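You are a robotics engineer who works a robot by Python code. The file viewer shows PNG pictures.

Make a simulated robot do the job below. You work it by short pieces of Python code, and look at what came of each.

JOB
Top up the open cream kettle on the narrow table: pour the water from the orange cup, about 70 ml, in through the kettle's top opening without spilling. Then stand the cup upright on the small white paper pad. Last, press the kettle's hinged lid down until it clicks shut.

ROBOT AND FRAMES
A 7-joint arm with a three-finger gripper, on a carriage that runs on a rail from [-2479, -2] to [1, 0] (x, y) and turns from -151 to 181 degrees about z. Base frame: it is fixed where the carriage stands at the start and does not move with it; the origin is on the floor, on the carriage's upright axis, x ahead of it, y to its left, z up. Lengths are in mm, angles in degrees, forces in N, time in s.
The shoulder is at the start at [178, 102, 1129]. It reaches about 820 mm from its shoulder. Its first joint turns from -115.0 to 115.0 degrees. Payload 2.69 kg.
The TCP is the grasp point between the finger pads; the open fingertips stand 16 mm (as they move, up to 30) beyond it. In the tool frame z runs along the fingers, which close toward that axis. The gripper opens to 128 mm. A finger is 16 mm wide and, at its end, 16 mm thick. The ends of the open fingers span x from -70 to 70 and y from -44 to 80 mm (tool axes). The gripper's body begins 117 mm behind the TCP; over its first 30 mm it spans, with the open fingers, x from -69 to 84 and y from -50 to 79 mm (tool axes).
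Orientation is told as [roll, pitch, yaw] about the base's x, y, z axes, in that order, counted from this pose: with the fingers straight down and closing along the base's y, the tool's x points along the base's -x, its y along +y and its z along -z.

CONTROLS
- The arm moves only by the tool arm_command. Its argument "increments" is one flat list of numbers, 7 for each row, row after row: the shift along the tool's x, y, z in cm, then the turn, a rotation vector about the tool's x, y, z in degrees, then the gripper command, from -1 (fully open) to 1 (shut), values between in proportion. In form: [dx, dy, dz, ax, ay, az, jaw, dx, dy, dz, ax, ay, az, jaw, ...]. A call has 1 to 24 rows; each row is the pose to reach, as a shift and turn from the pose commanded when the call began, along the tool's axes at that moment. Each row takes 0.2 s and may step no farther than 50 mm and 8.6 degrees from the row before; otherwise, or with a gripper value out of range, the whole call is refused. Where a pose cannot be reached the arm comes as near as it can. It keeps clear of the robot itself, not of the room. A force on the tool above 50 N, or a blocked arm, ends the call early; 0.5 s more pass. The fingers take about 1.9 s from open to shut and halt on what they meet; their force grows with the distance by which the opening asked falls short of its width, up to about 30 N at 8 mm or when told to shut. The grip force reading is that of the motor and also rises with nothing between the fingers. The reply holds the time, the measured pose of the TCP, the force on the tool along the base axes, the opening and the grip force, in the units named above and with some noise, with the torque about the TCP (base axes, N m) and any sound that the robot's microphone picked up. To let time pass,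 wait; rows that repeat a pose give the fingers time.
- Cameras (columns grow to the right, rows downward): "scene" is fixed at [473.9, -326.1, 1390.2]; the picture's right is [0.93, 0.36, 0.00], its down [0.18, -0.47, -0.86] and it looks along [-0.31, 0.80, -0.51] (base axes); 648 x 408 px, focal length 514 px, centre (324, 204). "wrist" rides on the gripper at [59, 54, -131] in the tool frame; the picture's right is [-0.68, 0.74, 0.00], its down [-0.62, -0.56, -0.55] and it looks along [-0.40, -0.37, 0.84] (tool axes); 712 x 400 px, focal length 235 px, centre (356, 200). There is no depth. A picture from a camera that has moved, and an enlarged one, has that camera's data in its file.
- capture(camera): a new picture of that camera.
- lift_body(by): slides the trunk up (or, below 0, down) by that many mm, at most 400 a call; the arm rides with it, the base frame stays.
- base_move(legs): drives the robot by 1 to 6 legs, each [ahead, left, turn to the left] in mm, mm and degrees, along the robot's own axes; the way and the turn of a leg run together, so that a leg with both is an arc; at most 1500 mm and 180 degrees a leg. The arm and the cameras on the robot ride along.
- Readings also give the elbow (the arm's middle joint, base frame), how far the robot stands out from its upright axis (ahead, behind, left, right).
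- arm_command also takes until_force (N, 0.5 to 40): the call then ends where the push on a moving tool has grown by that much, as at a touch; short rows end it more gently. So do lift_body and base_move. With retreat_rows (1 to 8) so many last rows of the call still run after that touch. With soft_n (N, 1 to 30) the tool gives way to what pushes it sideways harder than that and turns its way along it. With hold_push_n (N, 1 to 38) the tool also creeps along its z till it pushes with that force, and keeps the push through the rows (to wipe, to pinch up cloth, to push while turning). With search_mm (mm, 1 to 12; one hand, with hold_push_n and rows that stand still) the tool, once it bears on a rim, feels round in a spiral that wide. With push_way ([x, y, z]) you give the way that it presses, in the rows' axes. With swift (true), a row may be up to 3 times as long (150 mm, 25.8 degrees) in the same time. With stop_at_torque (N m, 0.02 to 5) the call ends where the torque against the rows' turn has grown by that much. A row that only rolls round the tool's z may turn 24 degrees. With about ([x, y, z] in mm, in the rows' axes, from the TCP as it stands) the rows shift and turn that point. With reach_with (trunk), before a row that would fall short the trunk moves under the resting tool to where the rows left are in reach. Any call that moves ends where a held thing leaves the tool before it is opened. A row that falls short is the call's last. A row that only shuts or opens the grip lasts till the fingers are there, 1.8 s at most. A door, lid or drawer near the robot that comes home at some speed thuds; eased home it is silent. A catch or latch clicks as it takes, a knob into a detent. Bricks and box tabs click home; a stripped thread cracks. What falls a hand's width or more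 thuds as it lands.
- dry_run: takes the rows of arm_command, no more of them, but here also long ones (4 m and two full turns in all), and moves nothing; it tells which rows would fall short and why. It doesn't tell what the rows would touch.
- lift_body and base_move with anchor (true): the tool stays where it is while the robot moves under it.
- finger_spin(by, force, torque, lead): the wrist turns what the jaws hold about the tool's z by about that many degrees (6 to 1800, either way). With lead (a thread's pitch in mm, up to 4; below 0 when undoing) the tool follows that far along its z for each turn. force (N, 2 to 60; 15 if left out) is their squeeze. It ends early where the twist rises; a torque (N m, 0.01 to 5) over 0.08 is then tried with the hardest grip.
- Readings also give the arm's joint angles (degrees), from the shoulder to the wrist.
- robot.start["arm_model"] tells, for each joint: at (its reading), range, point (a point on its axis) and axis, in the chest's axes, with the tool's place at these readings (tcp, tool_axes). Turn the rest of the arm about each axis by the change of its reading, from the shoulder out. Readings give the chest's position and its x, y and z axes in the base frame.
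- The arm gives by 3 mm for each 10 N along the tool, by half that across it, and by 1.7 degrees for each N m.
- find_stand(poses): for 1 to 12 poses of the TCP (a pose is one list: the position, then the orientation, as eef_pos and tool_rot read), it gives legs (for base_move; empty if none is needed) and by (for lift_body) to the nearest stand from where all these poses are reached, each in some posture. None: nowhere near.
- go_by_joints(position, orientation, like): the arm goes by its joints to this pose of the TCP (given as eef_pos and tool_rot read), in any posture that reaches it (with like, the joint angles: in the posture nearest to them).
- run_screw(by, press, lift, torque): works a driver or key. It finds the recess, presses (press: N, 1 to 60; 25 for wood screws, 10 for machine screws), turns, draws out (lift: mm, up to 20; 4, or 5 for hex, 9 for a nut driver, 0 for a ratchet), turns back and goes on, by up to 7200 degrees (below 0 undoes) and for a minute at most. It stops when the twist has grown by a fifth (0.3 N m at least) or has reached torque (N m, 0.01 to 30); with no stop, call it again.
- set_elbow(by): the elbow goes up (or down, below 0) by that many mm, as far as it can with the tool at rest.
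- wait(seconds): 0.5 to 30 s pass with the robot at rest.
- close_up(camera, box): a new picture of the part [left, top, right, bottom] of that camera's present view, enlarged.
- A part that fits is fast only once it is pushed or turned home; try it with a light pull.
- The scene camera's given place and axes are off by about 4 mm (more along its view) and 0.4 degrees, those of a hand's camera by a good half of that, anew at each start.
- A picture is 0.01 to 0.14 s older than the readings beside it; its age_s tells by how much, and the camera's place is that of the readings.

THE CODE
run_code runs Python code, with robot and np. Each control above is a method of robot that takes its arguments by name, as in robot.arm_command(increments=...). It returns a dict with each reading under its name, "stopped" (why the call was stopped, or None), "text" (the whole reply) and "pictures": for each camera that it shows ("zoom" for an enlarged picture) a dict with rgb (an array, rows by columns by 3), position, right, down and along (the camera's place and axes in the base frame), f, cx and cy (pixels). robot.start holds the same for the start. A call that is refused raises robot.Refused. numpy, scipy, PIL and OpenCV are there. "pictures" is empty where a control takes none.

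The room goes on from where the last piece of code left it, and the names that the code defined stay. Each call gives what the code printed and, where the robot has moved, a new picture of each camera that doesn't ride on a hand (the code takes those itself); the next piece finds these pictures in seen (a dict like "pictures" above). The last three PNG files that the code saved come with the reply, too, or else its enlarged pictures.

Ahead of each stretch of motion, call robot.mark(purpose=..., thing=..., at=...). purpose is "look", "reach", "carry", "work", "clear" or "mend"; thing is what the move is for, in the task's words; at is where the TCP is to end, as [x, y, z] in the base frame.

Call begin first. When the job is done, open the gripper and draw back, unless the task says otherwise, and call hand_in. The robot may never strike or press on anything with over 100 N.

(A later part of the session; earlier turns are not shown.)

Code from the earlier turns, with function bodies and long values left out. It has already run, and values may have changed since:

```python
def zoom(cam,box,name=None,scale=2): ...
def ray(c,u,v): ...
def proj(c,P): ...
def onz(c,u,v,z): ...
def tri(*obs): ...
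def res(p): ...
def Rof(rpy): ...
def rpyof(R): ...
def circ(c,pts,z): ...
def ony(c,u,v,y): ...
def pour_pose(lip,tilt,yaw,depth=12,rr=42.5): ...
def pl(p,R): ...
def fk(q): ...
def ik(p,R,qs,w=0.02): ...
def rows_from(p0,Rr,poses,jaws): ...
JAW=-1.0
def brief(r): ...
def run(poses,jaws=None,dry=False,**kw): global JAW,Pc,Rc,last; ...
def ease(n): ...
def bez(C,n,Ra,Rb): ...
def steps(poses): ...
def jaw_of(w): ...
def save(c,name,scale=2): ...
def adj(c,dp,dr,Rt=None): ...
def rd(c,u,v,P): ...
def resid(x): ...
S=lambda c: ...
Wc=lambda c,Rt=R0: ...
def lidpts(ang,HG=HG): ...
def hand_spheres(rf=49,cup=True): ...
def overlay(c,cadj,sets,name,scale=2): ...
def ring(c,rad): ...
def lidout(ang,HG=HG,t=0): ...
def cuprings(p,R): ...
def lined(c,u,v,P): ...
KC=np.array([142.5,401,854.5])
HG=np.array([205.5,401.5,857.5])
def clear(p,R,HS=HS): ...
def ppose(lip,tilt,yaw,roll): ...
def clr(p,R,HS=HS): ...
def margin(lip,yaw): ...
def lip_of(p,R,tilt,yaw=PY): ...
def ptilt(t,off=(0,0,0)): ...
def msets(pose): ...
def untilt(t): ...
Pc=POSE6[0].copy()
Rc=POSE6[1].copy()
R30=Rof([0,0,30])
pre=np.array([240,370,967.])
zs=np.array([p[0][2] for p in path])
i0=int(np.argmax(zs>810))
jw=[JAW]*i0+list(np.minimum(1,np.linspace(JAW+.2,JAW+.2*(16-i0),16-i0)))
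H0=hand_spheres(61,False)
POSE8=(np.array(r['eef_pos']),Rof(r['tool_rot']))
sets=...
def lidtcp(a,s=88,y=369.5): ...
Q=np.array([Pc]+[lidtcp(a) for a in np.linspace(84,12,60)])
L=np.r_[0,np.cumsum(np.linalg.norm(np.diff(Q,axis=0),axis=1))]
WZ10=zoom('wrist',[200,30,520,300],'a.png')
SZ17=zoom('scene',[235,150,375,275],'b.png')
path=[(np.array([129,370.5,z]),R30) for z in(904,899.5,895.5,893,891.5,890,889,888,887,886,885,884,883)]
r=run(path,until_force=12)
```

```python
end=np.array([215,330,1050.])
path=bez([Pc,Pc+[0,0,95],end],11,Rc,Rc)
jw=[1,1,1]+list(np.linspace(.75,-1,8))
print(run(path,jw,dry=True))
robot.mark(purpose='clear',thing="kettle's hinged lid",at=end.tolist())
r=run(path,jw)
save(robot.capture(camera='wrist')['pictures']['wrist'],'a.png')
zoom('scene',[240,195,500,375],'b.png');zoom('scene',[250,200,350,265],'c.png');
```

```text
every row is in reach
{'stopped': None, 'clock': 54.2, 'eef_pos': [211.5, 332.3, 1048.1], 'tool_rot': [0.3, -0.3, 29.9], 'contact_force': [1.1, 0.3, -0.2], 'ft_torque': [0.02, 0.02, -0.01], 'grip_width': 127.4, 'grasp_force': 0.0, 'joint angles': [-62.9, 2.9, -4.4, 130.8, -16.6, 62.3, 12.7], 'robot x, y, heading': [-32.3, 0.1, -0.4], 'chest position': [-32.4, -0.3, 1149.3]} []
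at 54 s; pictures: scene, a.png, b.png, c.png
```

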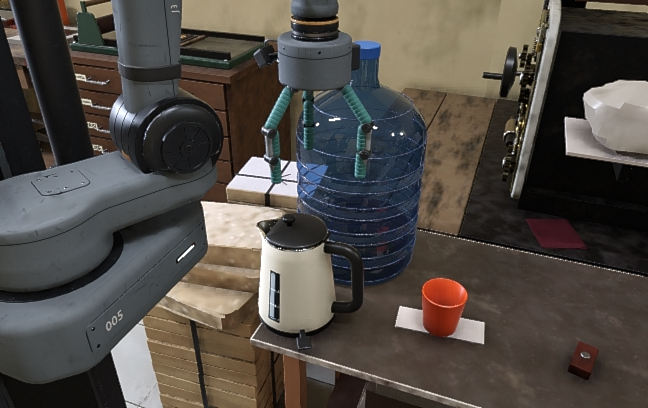

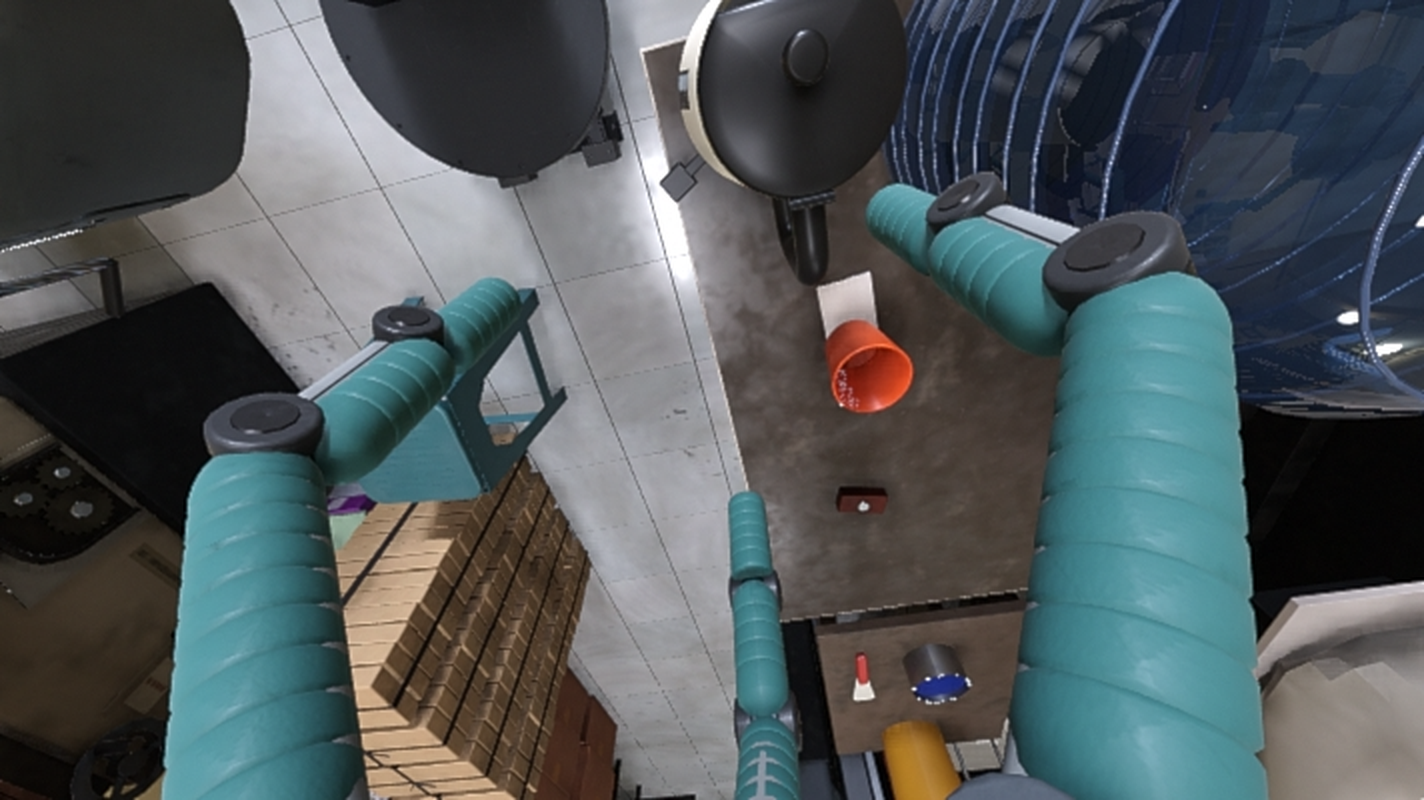

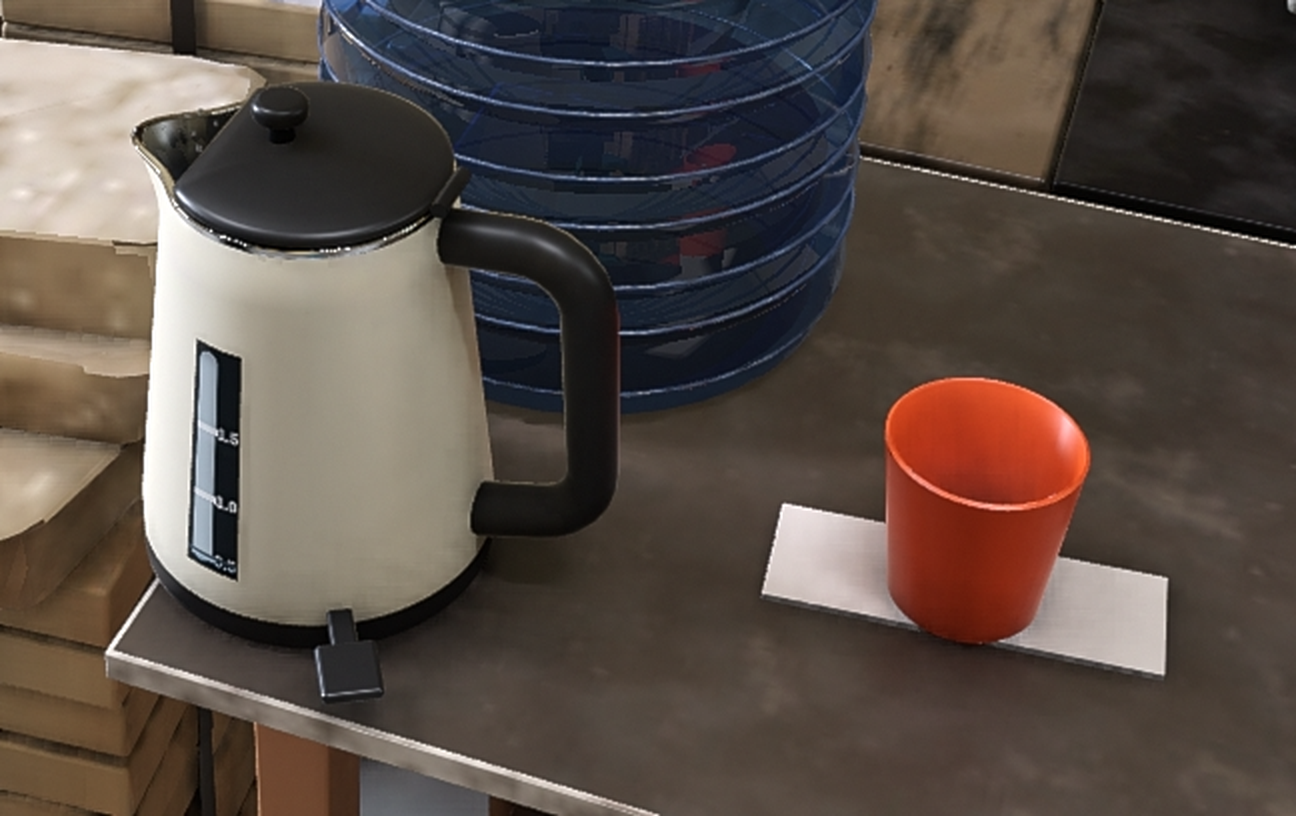

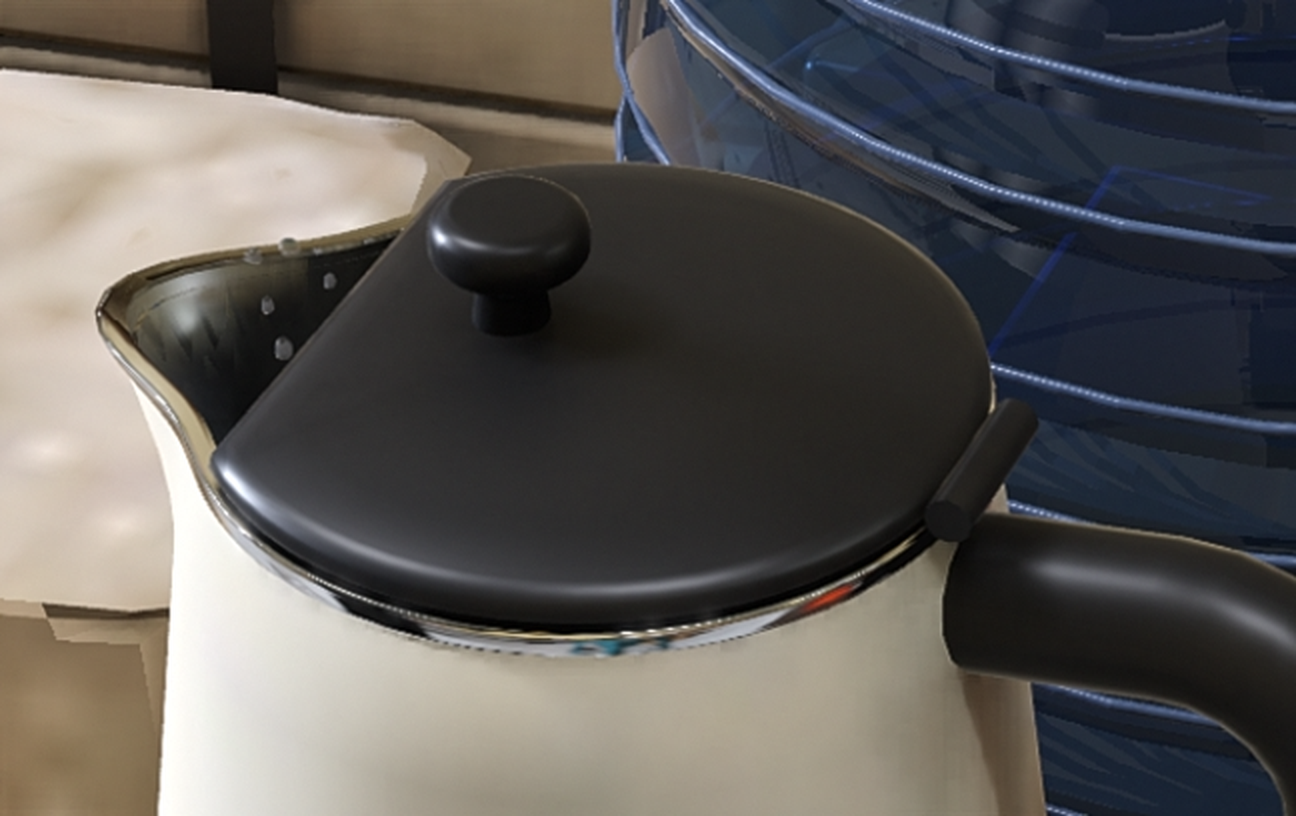

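Request:
hand_in()

```text
Handed in.
```

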